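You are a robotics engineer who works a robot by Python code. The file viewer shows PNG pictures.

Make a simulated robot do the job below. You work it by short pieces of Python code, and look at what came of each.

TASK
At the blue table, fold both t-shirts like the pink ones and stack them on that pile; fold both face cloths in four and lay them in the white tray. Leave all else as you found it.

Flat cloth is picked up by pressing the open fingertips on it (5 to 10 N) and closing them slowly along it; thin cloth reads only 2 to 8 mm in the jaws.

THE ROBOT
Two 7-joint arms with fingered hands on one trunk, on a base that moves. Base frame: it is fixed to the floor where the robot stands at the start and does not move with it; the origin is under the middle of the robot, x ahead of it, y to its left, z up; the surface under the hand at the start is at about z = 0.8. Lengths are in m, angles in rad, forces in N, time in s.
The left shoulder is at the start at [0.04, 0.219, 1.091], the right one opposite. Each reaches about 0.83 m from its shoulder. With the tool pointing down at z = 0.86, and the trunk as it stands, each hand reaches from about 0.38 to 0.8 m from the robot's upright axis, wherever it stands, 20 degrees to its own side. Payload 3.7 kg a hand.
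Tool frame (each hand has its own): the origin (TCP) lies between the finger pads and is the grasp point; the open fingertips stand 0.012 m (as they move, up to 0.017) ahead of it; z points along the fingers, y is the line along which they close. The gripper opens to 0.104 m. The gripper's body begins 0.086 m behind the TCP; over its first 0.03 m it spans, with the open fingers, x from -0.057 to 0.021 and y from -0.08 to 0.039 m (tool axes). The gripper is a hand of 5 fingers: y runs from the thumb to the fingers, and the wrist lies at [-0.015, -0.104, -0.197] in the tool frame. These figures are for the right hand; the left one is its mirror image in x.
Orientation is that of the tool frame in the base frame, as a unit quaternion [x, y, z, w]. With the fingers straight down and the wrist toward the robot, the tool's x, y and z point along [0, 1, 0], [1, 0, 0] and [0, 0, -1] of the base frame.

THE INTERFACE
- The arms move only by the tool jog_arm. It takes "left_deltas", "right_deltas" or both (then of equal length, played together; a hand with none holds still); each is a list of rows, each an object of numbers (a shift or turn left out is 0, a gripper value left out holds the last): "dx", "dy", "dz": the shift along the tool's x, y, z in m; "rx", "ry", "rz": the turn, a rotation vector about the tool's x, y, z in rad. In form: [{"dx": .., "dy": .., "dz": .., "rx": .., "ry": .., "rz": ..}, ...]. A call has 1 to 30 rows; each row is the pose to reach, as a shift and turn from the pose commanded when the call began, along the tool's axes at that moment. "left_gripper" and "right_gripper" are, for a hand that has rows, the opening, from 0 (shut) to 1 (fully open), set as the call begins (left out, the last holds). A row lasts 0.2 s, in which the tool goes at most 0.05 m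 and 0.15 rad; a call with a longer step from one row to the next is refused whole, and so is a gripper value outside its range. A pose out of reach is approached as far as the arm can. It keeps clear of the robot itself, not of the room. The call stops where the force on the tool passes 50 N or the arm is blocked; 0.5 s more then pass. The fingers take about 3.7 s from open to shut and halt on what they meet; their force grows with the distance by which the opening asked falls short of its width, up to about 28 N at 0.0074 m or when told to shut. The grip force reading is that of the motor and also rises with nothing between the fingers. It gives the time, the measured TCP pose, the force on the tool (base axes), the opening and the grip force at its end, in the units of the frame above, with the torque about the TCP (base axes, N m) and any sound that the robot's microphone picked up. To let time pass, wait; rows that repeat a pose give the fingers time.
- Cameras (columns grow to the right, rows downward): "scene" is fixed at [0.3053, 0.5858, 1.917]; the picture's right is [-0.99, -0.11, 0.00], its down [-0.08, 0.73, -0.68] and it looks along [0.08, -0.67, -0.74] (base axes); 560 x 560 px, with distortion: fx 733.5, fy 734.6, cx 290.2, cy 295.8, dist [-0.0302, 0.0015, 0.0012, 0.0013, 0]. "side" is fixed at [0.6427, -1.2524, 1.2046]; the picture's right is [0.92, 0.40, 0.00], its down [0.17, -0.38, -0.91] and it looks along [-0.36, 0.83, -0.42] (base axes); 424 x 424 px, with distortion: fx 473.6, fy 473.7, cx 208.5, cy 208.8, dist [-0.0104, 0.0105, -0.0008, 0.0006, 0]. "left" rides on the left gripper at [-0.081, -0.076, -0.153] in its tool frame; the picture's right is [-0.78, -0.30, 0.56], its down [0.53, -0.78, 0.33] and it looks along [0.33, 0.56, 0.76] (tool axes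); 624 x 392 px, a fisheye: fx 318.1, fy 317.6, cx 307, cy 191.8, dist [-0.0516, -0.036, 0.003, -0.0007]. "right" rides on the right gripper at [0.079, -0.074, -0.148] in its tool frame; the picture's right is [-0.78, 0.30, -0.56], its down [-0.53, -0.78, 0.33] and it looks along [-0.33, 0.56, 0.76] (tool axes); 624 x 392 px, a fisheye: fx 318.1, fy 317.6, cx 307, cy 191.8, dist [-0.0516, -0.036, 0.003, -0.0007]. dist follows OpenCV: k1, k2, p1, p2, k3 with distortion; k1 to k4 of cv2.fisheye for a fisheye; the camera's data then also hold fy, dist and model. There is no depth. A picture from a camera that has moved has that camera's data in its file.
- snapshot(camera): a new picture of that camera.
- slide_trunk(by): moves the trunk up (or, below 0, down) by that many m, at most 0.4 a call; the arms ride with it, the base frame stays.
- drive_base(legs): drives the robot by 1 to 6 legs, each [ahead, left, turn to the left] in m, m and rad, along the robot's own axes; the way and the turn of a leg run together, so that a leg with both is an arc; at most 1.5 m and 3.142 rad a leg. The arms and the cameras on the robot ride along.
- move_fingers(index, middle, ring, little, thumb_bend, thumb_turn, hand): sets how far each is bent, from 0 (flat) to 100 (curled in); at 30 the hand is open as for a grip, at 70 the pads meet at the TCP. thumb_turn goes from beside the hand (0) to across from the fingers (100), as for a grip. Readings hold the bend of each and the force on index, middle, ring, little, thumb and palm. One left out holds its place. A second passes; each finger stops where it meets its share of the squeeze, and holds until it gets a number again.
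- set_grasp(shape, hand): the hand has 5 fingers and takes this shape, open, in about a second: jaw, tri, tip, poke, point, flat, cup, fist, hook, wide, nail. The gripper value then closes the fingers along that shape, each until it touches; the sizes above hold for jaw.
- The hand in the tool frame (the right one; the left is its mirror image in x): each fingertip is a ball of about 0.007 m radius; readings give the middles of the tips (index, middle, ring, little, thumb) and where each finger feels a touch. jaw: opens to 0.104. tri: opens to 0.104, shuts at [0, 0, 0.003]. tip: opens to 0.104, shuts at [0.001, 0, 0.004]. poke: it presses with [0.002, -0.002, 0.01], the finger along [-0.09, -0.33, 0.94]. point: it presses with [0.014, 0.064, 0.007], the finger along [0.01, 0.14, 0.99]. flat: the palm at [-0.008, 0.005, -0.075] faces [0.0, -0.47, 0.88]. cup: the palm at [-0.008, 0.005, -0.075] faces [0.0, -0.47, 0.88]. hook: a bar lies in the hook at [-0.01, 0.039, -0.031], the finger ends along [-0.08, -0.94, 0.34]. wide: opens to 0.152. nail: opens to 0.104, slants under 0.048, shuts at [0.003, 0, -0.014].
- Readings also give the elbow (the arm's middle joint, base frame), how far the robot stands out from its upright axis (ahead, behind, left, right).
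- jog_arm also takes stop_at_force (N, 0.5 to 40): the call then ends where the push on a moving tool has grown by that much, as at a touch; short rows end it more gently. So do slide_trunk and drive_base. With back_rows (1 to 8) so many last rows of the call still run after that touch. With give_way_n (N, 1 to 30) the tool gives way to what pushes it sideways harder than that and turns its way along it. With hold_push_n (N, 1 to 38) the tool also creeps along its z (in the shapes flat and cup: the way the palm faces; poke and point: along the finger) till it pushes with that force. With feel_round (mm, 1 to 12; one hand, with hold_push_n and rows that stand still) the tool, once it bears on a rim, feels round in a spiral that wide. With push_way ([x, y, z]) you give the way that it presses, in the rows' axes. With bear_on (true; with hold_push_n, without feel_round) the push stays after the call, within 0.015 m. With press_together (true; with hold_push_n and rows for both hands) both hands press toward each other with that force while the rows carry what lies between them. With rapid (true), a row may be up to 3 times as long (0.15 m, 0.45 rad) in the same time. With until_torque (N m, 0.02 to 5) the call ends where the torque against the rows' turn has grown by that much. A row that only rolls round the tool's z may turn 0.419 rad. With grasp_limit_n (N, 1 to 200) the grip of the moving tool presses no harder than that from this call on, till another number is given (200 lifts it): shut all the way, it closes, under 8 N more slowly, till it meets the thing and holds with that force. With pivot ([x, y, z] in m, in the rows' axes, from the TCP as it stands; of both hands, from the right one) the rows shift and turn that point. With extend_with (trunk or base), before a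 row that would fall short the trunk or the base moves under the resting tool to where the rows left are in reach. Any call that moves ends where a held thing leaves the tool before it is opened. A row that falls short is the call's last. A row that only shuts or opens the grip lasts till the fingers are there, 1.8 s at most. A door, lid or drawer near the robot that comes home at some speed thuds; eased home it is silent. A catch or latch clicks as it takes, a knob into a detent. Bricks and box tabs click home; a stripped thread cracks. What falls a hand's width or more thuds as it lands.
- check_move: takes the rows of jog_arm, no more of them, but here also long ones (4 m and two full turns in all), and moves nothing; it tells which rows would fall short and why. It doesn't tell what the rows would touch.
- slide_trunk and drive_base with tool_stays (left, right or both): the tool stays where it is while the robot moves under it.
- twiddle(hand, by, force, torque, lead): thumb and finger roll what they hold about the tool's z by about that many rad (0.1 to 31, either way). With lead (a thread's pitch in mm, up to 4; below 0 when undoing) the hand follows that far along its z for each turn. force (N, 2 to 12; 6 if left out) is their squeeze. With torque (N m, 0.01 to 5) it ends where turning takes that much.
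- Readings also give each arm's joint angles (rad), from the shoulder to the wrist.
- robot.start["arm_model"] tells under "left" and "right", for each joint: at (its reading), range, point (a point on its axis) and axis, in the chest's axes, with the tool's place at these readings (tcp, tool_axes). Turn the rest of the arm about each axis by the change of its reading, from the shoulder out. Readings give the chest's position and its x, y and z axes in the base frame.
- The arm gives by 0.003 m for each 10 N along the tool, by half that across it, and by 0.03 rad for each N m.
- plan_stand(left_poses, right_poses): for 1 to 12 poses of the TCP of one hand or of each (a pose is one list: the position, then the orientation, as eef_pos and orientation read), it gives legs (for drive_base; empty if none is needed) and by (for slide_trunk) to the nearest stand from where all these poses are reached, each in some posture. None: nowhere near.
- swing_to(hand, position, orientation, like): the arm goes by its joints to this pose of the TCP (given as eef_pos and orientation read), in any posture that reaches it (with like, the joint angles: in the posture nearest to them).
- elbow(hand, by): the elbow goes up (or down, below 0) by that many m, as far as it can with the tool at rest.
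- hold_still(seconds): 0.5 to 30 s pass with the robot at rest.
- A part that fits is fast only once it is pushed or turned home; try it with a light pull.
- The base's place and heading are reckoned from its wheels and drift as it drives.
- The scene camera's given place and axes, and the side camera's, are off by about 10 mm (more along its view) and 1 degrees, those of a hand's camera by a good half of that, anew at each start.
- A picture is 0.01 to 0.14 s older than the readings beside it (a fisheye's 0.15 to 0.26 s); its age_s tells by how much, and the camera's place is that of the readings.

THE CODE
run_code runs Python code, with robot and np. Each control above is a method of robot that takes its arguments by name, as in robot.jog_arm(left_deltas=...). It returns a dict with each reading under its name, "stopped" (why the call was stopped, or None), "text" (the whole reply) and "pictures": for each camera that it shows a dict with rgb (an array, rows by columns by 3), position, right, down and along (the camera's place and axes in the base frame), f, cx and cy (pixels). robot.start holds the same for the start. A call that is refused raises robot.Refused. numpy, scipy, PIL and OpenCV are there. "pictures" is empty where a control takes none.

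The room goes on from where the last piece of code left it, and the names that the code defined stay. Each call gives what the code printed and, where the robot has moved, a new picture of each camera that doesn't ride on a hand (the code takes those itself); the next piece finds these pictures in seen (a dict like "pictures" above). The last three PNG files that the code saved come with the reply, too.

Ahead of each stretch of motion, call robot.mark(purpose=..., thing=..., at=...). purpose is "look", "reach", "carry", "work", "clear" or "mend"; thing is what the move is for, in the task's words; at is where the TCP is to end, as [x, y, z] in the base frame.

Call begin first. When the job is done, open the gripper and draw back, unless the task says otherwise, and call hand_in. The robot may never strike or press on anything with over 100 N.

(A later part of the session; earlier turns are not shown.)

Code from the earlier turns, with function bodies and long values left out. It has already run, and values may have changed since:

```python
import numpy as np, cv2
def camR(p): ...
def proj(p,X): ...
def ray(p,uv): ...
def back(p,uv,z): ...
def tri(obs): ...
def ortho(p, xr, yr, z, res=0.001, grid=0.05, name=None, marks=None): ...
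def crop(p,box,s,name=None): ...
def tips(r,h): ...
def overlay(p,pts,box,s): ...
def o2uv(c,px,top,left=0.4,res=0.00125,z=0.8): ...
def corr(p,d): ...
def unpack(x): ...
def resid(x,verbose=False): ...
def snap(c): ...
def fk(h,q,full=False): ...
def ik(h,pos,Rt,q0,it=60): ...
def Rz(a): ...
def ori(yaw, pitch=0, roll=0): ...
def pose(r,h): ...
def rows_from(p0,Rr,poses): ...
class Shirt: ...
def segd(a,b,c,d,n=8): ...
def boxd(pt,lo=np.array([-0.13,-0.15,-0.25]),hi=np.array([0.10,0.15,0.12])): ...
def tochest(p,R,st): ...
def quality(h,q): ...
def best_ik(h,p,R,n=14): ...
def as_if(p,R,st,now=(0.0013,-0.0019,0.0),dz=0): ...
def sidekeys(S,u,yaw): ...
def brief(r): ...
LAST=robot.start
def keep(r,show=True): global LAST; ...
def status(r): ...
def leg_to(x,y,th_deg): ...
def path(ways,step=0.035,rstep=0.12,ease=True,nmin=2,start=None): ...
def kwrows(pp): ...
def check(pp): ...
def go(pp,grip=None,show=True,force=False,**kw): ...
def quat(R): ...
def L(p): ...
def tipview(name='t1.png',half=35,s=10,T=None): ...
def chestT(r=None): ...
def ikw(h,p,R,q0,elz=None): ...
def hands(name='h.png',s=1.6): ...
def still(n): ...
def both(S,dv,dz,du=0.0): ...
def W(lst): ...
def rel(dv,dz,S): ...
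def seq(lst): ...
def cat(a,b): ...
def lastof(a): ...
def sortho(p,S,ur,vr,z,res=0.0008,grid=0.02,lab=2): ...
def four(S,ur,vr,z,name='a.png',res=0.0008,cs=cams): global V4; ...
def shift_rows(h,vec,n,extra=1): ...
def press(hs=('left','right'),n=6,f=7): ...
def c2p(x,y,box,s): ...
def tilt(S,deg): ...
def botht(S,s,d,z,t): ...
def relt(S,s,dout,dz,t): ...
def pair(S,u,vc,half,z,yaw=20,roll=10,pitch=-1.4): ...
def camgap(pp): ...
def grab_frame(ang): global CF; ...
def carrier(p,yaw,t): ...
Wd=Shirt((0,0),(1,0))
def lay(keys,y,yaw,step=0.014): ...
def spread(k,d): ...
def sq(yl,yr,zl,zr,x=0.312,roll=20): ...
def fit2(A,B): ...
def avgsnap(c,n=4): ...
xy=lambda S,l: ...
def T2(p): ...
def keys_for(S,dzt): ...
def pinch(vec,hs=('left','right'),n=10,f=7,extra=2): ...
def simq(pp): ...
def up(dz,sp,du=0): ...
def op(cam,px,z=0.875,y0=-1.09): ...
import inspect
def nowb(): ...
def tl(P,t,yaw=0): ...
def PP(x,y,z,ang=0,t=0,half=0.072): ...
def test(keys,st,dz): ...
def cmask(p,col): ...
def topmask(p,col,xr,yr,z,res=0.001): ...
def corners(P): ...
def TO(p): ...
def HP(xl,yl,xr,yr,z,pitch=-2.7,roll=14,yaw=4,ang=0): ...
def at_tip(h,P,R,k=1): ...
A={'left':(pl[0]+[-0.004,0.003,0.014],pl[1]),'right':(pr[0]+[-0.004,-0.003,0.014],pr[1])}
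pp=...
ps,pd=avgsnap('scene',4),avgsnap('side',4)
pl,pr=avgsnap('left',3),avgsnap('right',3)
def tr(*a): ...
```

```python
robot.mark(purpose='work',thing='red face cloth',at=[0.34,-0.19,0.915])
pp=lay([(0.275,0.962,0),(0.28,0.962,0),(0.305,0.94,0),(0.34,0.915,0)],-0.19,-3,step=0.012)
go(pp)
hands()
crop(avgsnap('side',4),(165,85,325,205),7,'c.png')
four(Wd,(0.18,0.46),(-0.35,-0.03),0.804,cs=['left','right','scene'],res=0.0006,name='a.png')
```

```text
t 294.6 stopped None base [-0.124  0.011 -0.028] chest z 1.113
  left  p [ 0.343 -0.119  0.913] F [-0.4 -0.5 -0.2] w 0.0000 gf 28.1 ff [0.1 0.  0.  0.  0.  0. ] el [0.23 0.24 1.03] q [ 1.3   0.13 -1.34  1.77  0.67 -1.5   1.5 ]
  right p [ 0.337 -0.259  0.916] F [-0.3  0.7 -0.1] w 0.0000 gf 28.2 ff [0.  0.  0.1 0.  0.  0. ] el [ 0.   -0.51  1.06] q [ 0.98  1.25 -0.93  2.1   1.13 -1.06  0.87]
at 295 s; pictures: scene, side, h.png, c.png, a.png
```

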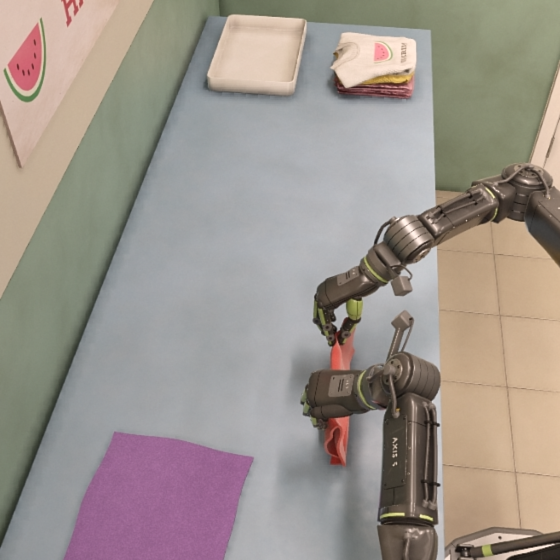

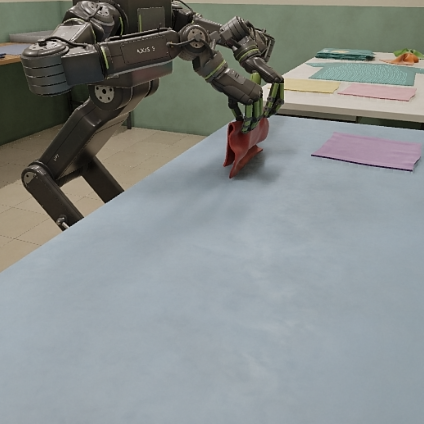

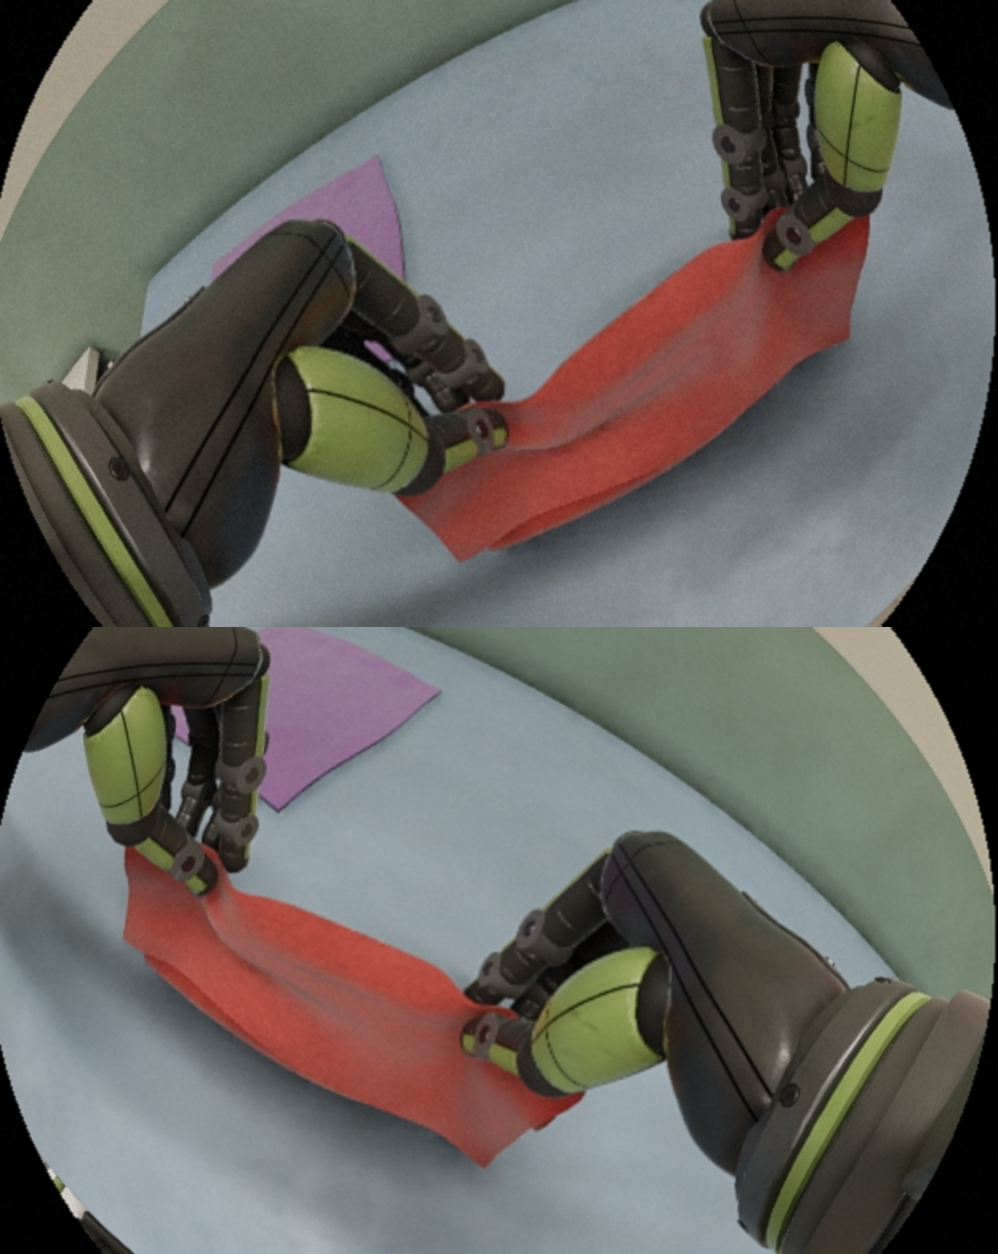

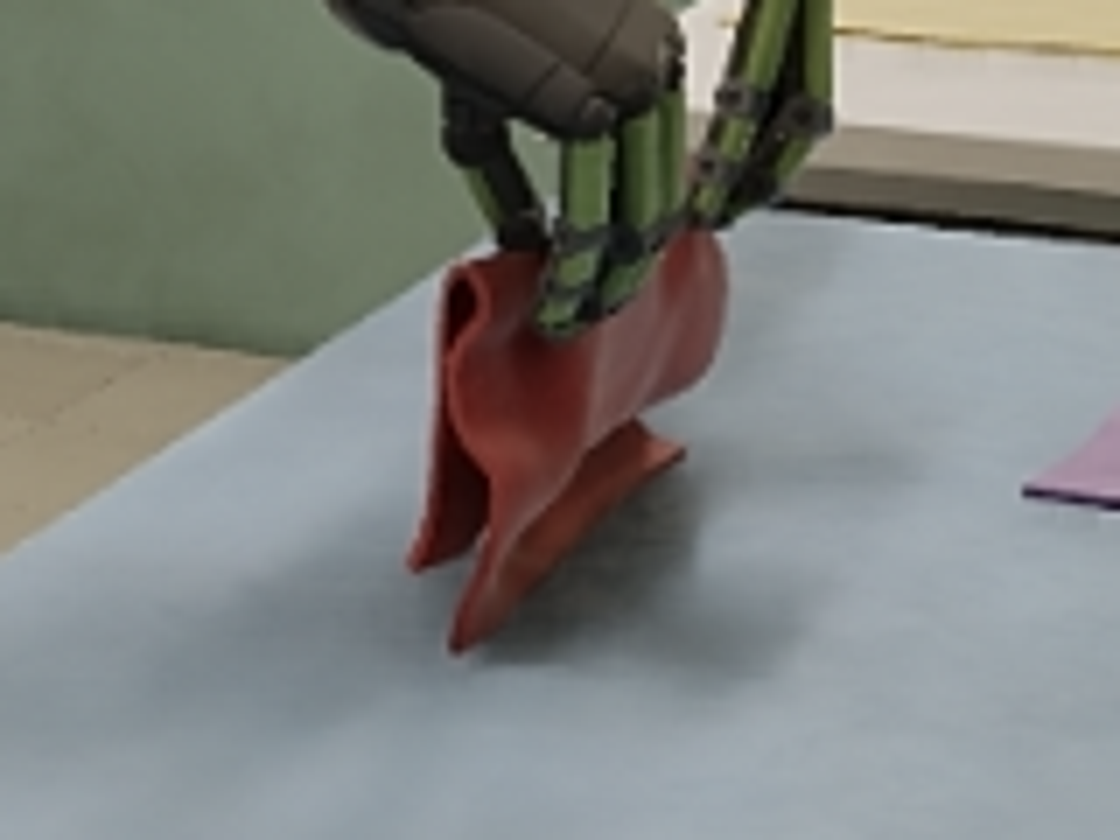

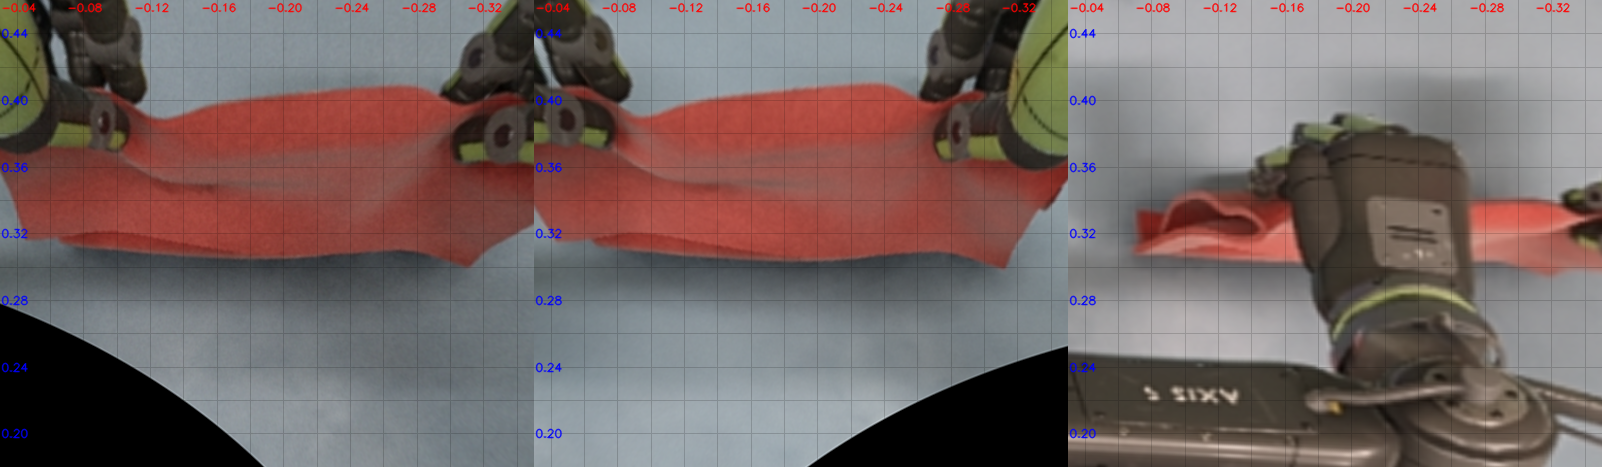

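```python
pp=lay([(0.39,0.917,0)],-0.19,-3,step=0.012)
go(pp)
hands()
crop(avgsnap('side',4),(185,85,345,205),7,'c.png')
four(Wd,(0.22,0.50),(-0.35,-0.03),0.804,cs=['left','right','scene'],res=0.0006,name='a.png')
```

```text
t 296.4 stopped None base [-0.124  0.011 -0.028] chest z 1.114
  left  p [ 0.393 -0.12   0.916] F [-0.7  0.   0.4] w 0.0000 gf 27.9 ff [0.  0.  0.  0.1 0.  0. ] el [0.23 0.24 1.04] q [ 1.33  0.12 -1.33  1.58  0.71 -1.39  1.38]
  right p [ 0.387 -0.259  0.919] F [-0.2  0.8 -0.1] w 0.0000 gf 27.3 ff [0.1 0.  0.  0.  0.1 0. ] el [ 0.04 -0.49  1.05] q [ 1.06  1.12 -0.97  1.92  1.13 -1.08  0.79]
at 298 s; pictures: scene, side, h.png, c.png, a.png
```

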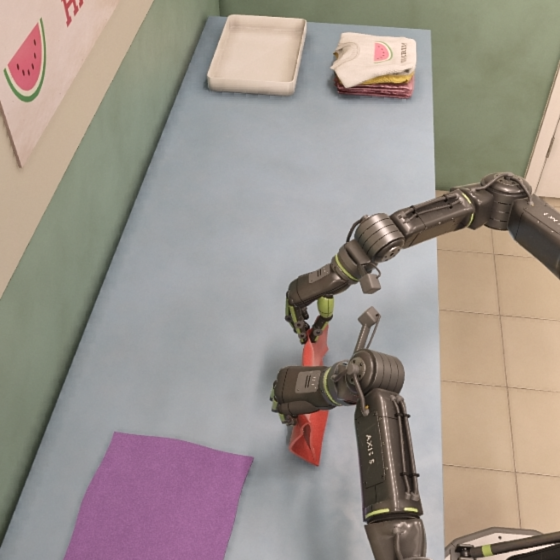

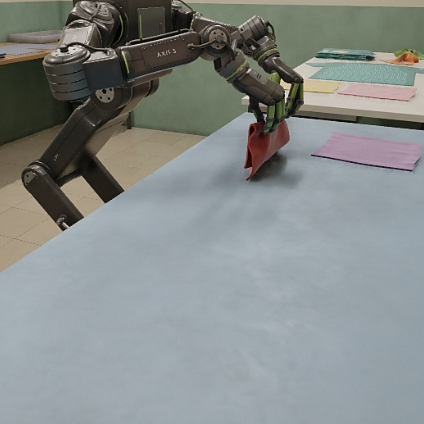

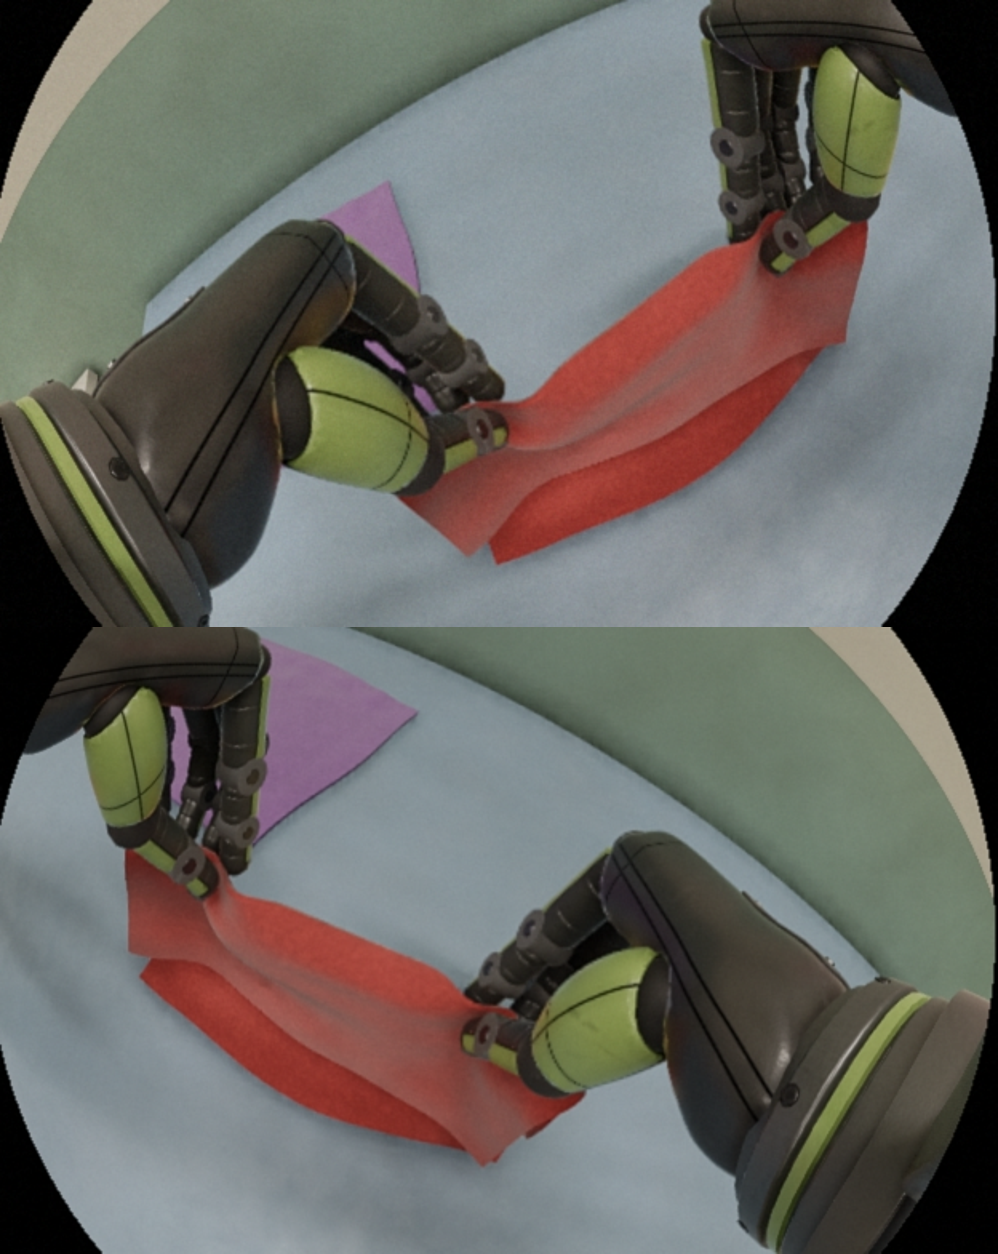

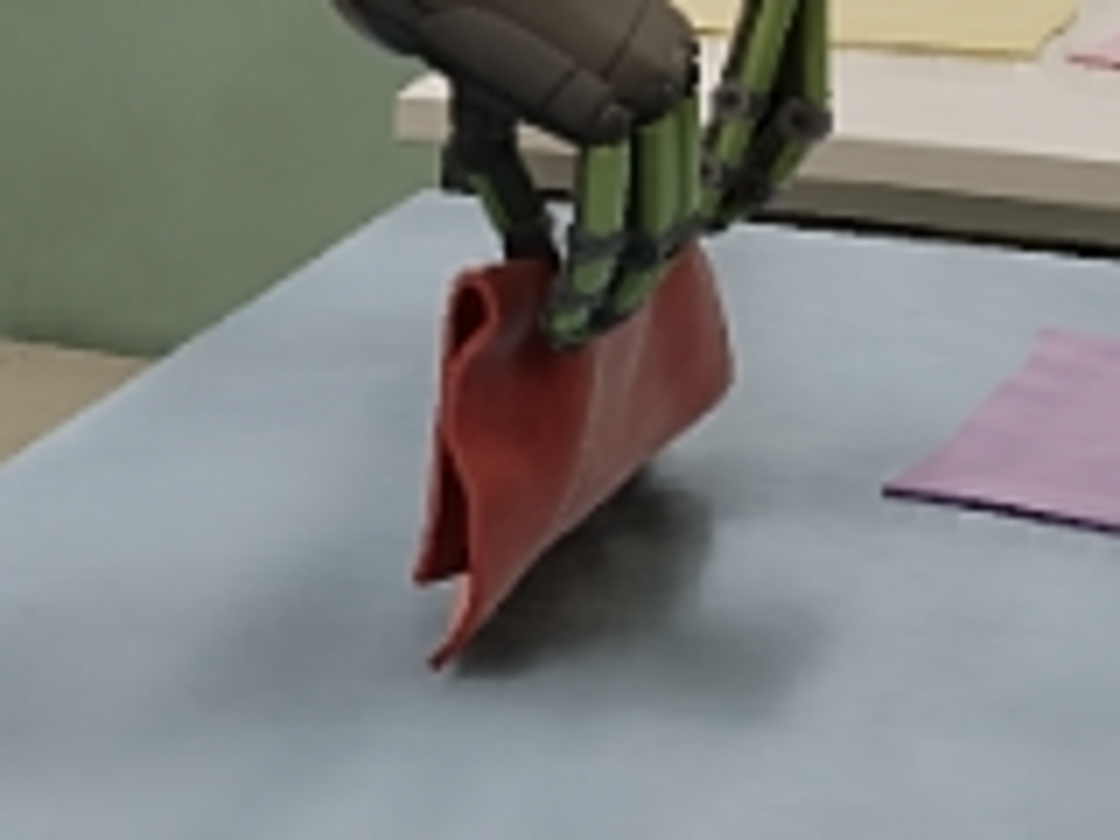

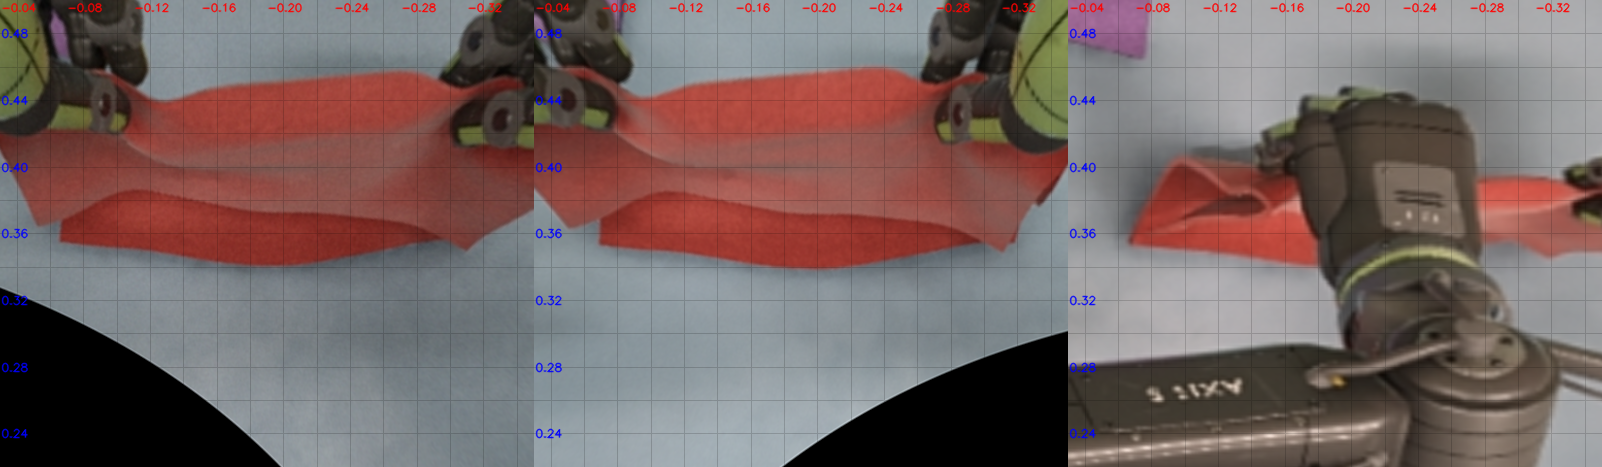

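```python
robot.mark(purpose='work',thing='red face cloth',at=[0.435,-0.19,0.828])
pp=lay([(0.374,0.906,0),(0.369,0.894,-2),(0.385,0.879,-7),(0.408,0.857,-13),(0.432,0.831,-19)],-0.19,-2.5,step=0.011)
for h,o in simq(pp).items(): print(h,o[-1])
go(pp)
hands()
crop(avgsnap('side',4),(185,85,345,205),7,'c.png')
four(Wd,(0.26,0.54),(-0.35,-0.03),0.806,cs=['left','right','scene'],res=0.0006,name='a.png')
```

```text
left (array([ 1.265, -0.041, -1.282,  0.999,  0.993, -1.243,  1.03 ]), array([0.222, 0.189, 1.024]), np.float64(2.468976689077544e-05))
right (array([ 1.111,  0.825, -1.067,  1.381,  1.301, -1.226,  0.518]), array([ 0.111, -0.436,  1.021]), np.float64(0.00025749214347490005))
t 301.0 stopped None base [-0.124  0.011 -0.028] chest z 1.114
  left  p [ 0.434 -0.121  0.829] F [-0.7  0.   0.5] w 0.0000 gf 28.0 ff [0.  0.  0.  0.  0.1 0. ] el [0.22 0.19 1.03] q [ 1.28 -0.03 -1.32  1.01  1.03 -1.23  1.04]
  right p [ 0.429 -0.26   0.832] F [0.1 0.6 0. ] w 0.0000 gf 27.7 ff [0.  0.  0.  0.1 0.  0. ] el [ 0.11 -0.44  1.02] q [ 1.1   0.83 -1.05  1.4   1.29 -1.23  0.52]
at 301 s; pictures: scene, side, h.png, c.png, a.png
```

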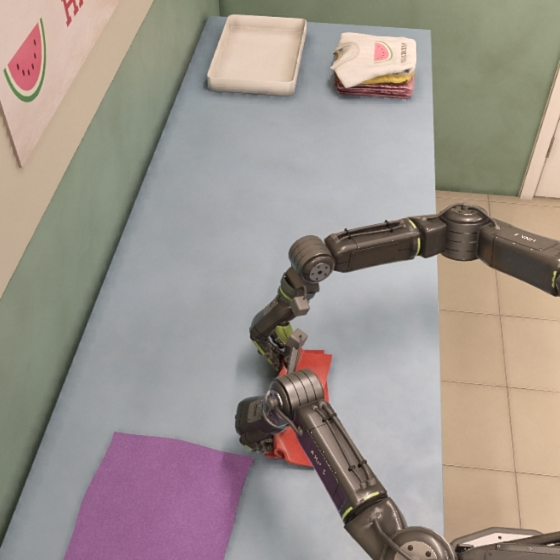

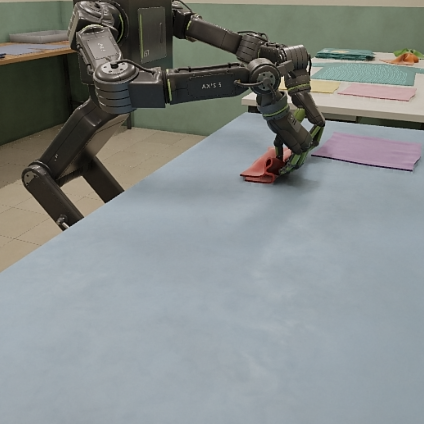

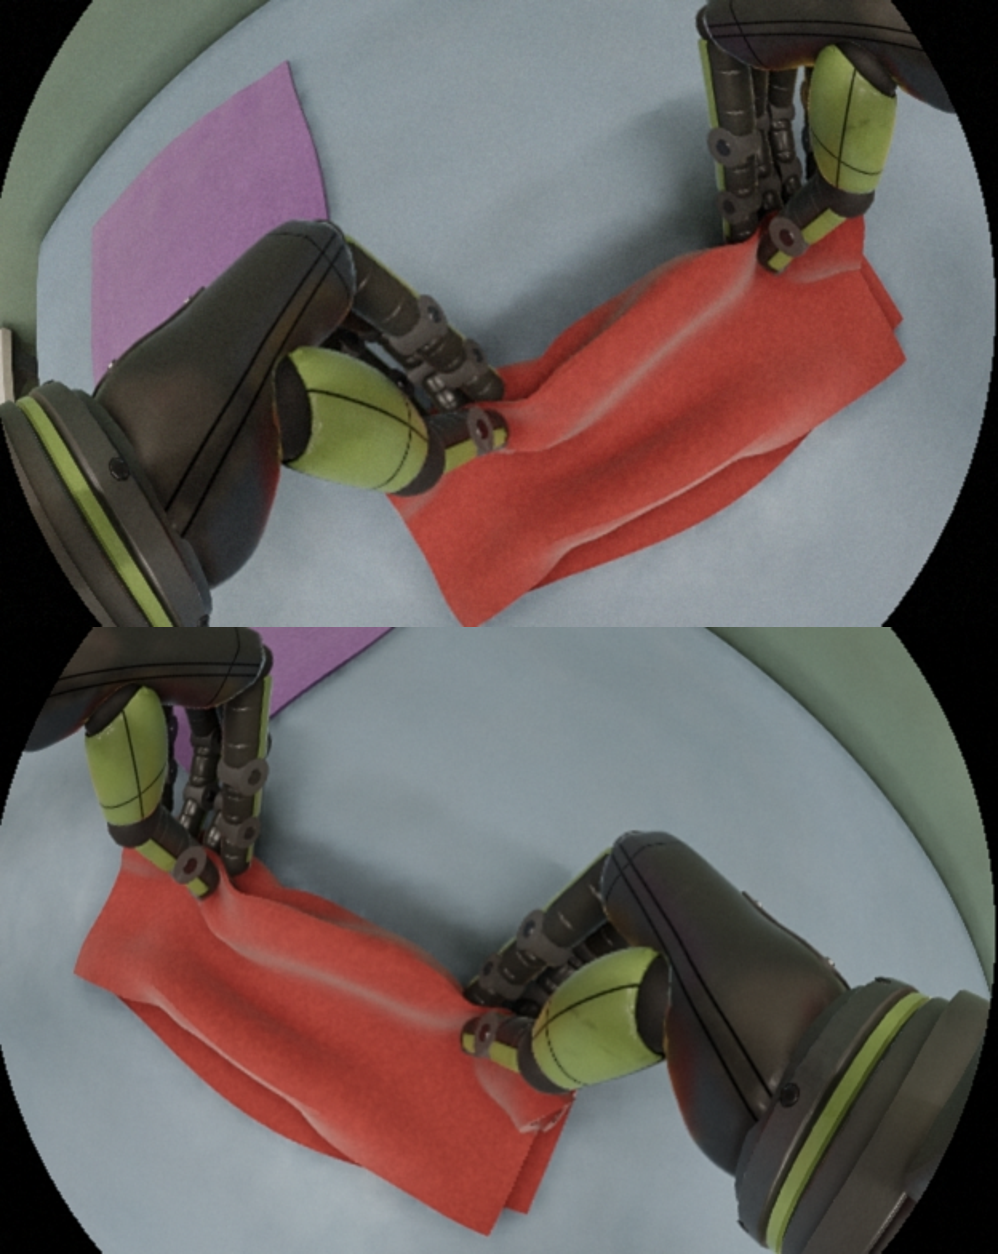

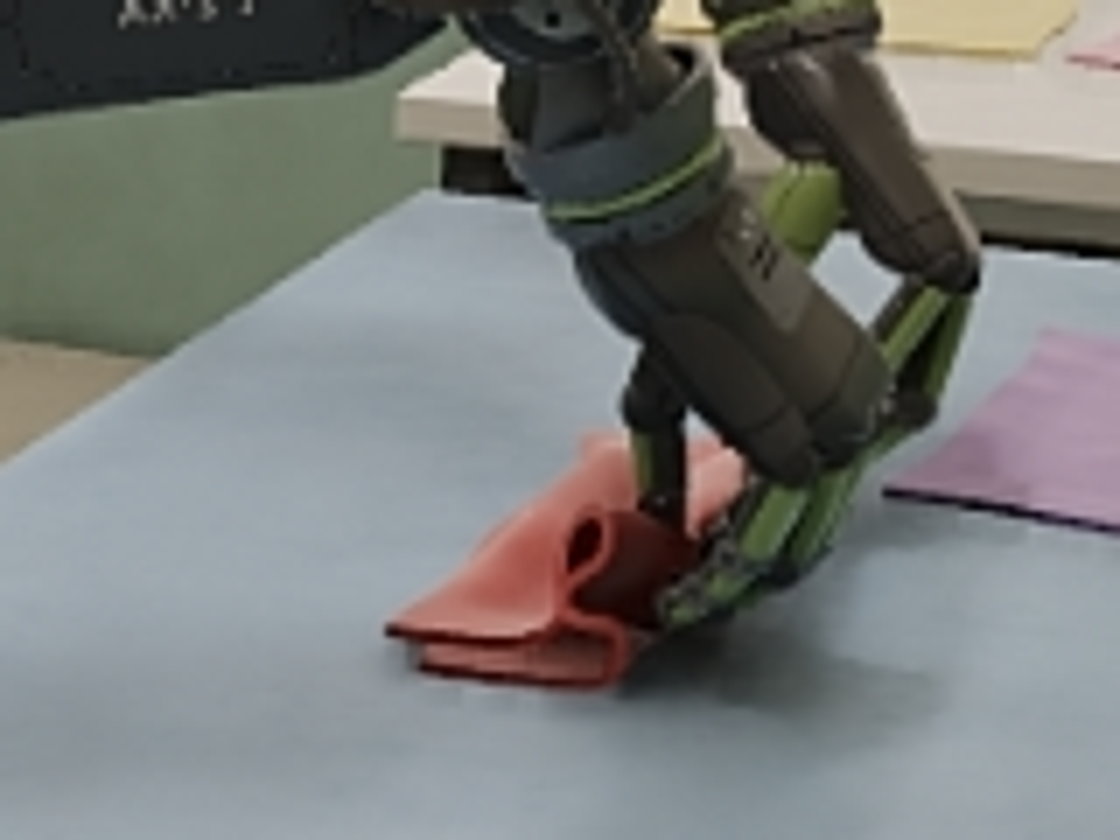

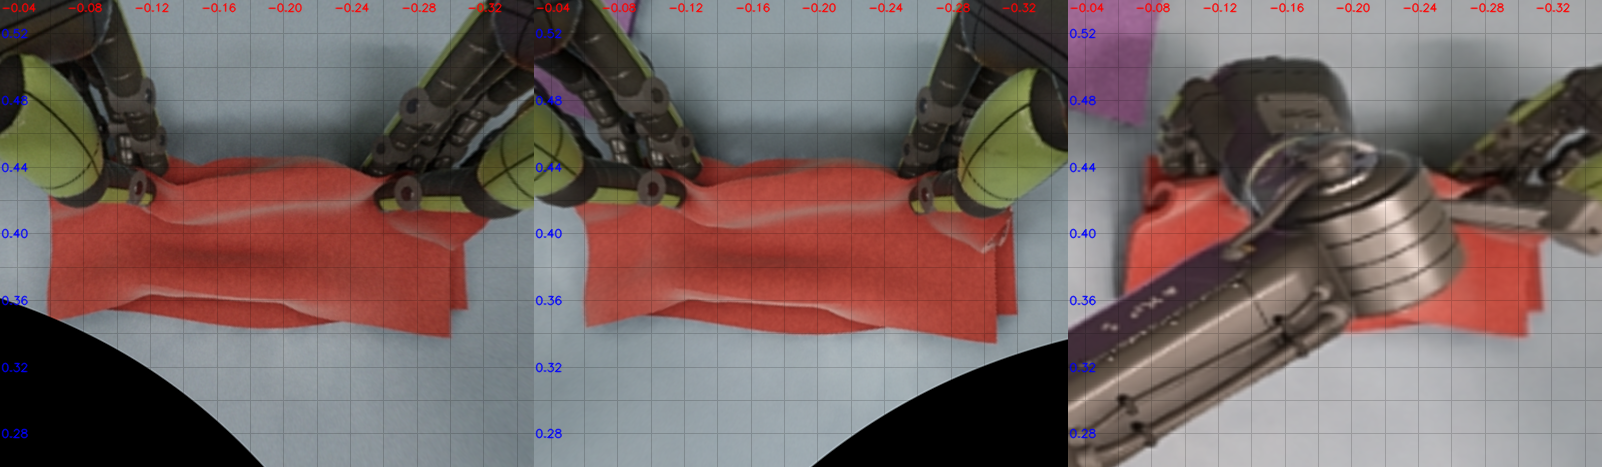

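```python
pp=lay([(0.449,0.829,-19)],-0.191,-1.5,step=0.007)
go(pp,show=False)
robot.mark(purpose='clear',thing='red face cloth',at=[0.48,-0.19,0.88])
a=lay([(0.449,0.829,-19)],-0.191,-1.5)
a={h:[a[h][-1]]*3 for h in a}
b=path(W([carrier([0.463,-0.191,0.831],-1.5,-15),carrier([0.482,-0.191,0.840],-1.5,-7),carrier([0.49,-0.18,0.885],-1.5,0)]),step=0.009,start=lastof(a))
pp=cat(a,b); print(check(pp))
go(pp,grip={'left':0.35,'right':0.35})
hands()
crop(avgsnap('side',4),(185,85,345,205),7,'c.png')
four(Wd,(0.26,0.54),(-0.35,-0.03),0.808,cs=['left','right','scene'],res=0.0006,name='a.png')
```

```text
[('every row is in reach', '')]
t 305.3 stopped None base [-0.124  0.011 -0.028] chest z 1.113
  left  p [ 0.491 -0.11   0.883] F [-0.8  0.   0.4] w 0.0371 gf 0.1 ff [0.1 0.  0.  0.  0.1 0. ] el [0.23 0.22 1.07] q [ 1.44  0.05 -1.51  1.14  0.89 -1.04  1.24]
  right p [ 0.489 -0.249  0.887] F [ 0.   0.5 -0.1] w 0.0365 gf 0.1 ff [0.  0.  0.  0.1 0.1 0. ] el [ 0.11 -0.44  1.03] q [ 1.14  0.83 -1.02  1.45  1.13 -1.02  0.55]
at 305 s; pictures: scene, side, h.png, c.png, a.png
```

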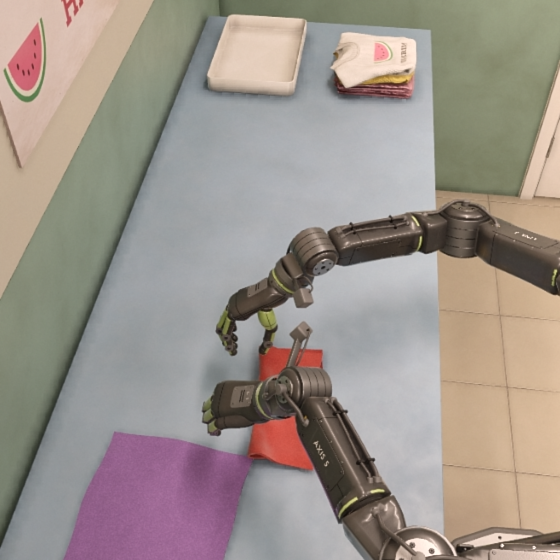

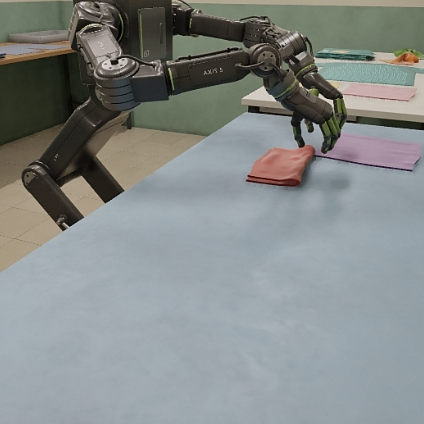

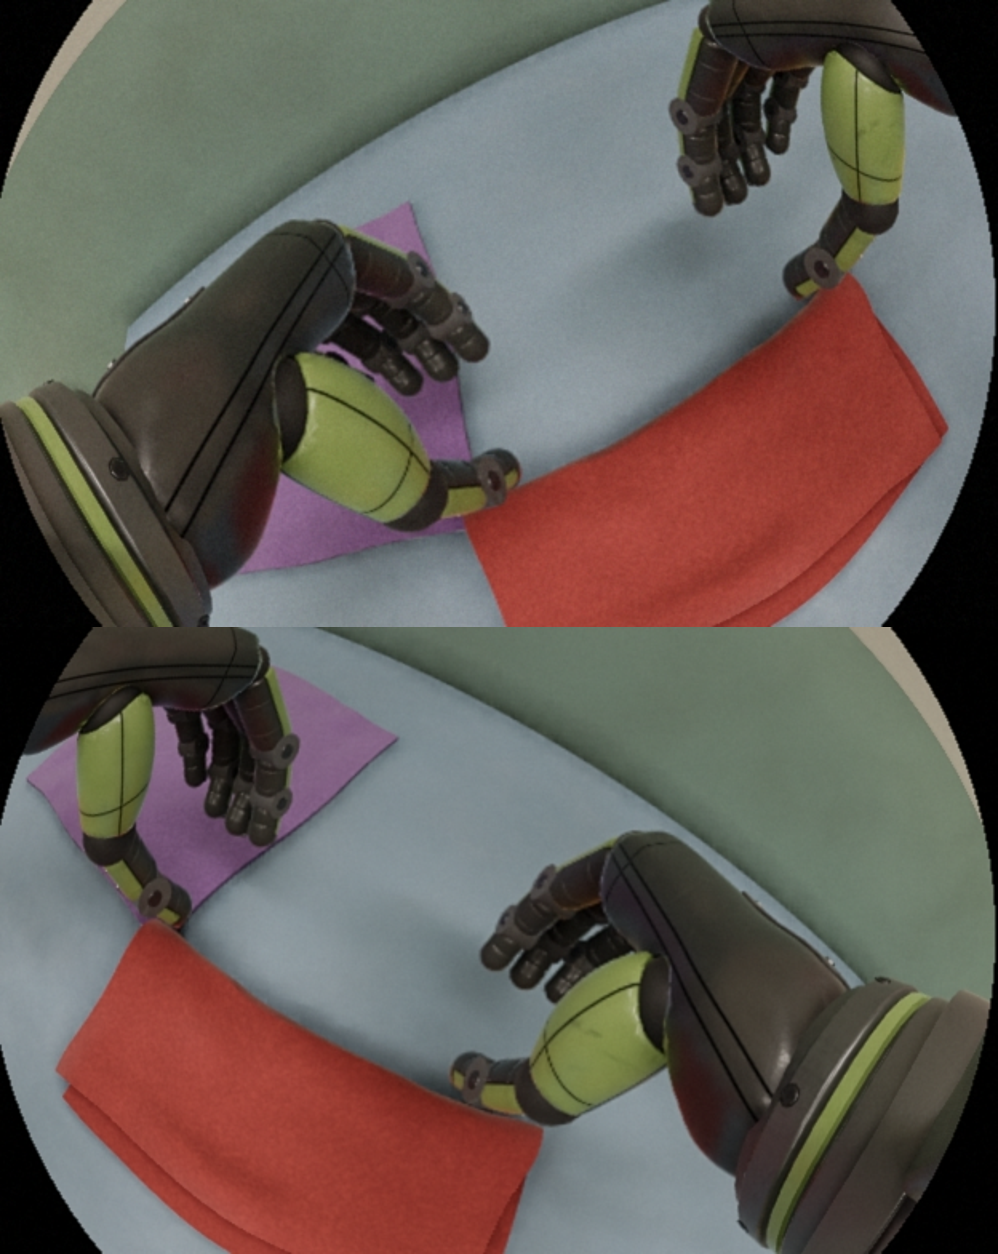

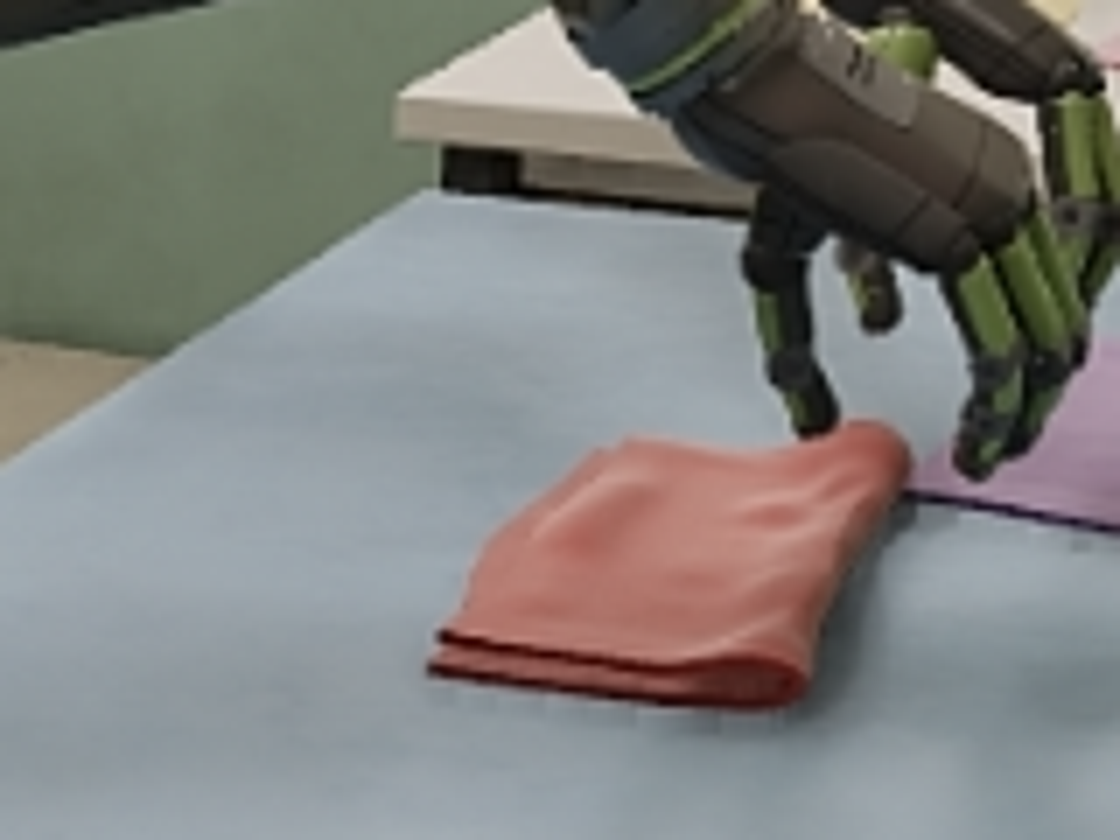

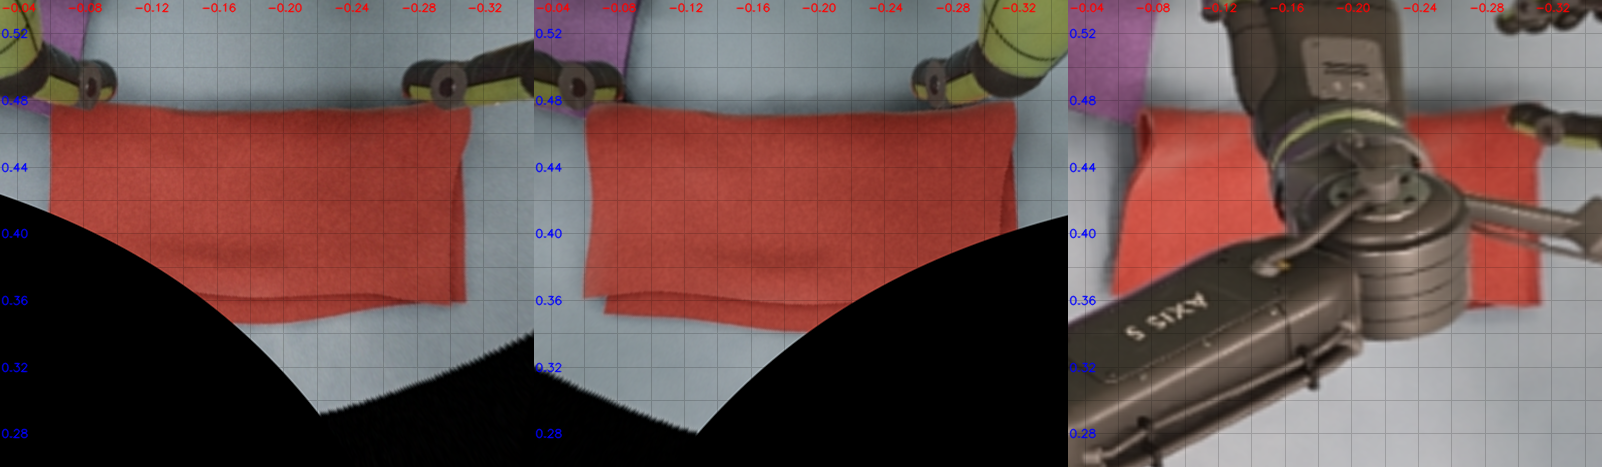

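```python
robot.mark(purpose='reach',thing='purple face cloth',at=[0.609,0.027,0.815])
keep(robot.drive_base(legs=[[0.048,0.015,0.0]]))
pp=path(W([PP(0.585,-0.04,0.875,-5,half=0.073),PP(0.609,0.027,0.835,-7.4,half=0.074)]),step=0.028); print(camgap(pp))
go(pp,grip={'left':0.52,'right':0.52})
hands()
four(Wd,(0.44,0.78),(-0.15,0.19),0.804,cs=['left','right'],res=0.0005,name='a.png')
crop(avgsnap('side',4),(235,95,424,205),6,'c.png')
```

```text
t 306.8 stopped None base [-0.078  0.023 -0.023] chest z 1.113
  left  p [ 0.54  -0.096  0.883] F [-0.6  0.3  0.1] w 0.0371 gf 0.1 ff [0.  0.  0.  0.1 0.  0.1] el [0.28 0.23 1.07] q [ 1.44  0.05 -1.51  1.14  0.89 -1.04  1.24]
  right p [ 0.537 -0.235  0.887] F [ 0.2  0.3 -0.2] w 0.0365 gf 0.0 ff [0.  0.  0.1 0.  0.1 0.1] el [ 0.16 -0.42  1.03] q [ 1.14  0.83 -1.02  1.46  1.13 -1.02  0.55]
[0.066 0.067 0.069 0.07  0.071 0.072 0.073 0.074 0.074]
t 309.8 stopped None base [-0.078  0.023 -0.023] chest z 1.113
  left  p [0.618 0.1   0.834] F [-0.6  0.3  0.2] w 0.0529 gf 0.0 ff [0.1 0.  0.  0.  0.2 0. ] el [0.26 0.33 1.04] q [ 1.33  0.38 -1.4   0.96  1.24 -0.78  0.52]
  right p [ 0.6   -0.047  0.835] F [-0.1  0.6 -0.2] w 0.0535 gf 0.0 ff [0.  0.1 0.  0.  0.1 0. ] el [ 0.24 -0.27  1.  ] q [ 1.18  0.29 -1.15  1.11  0.74 -1.01  0.92]
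at 310 s; pictures: scene, side, h.png, a.png, c.png
```

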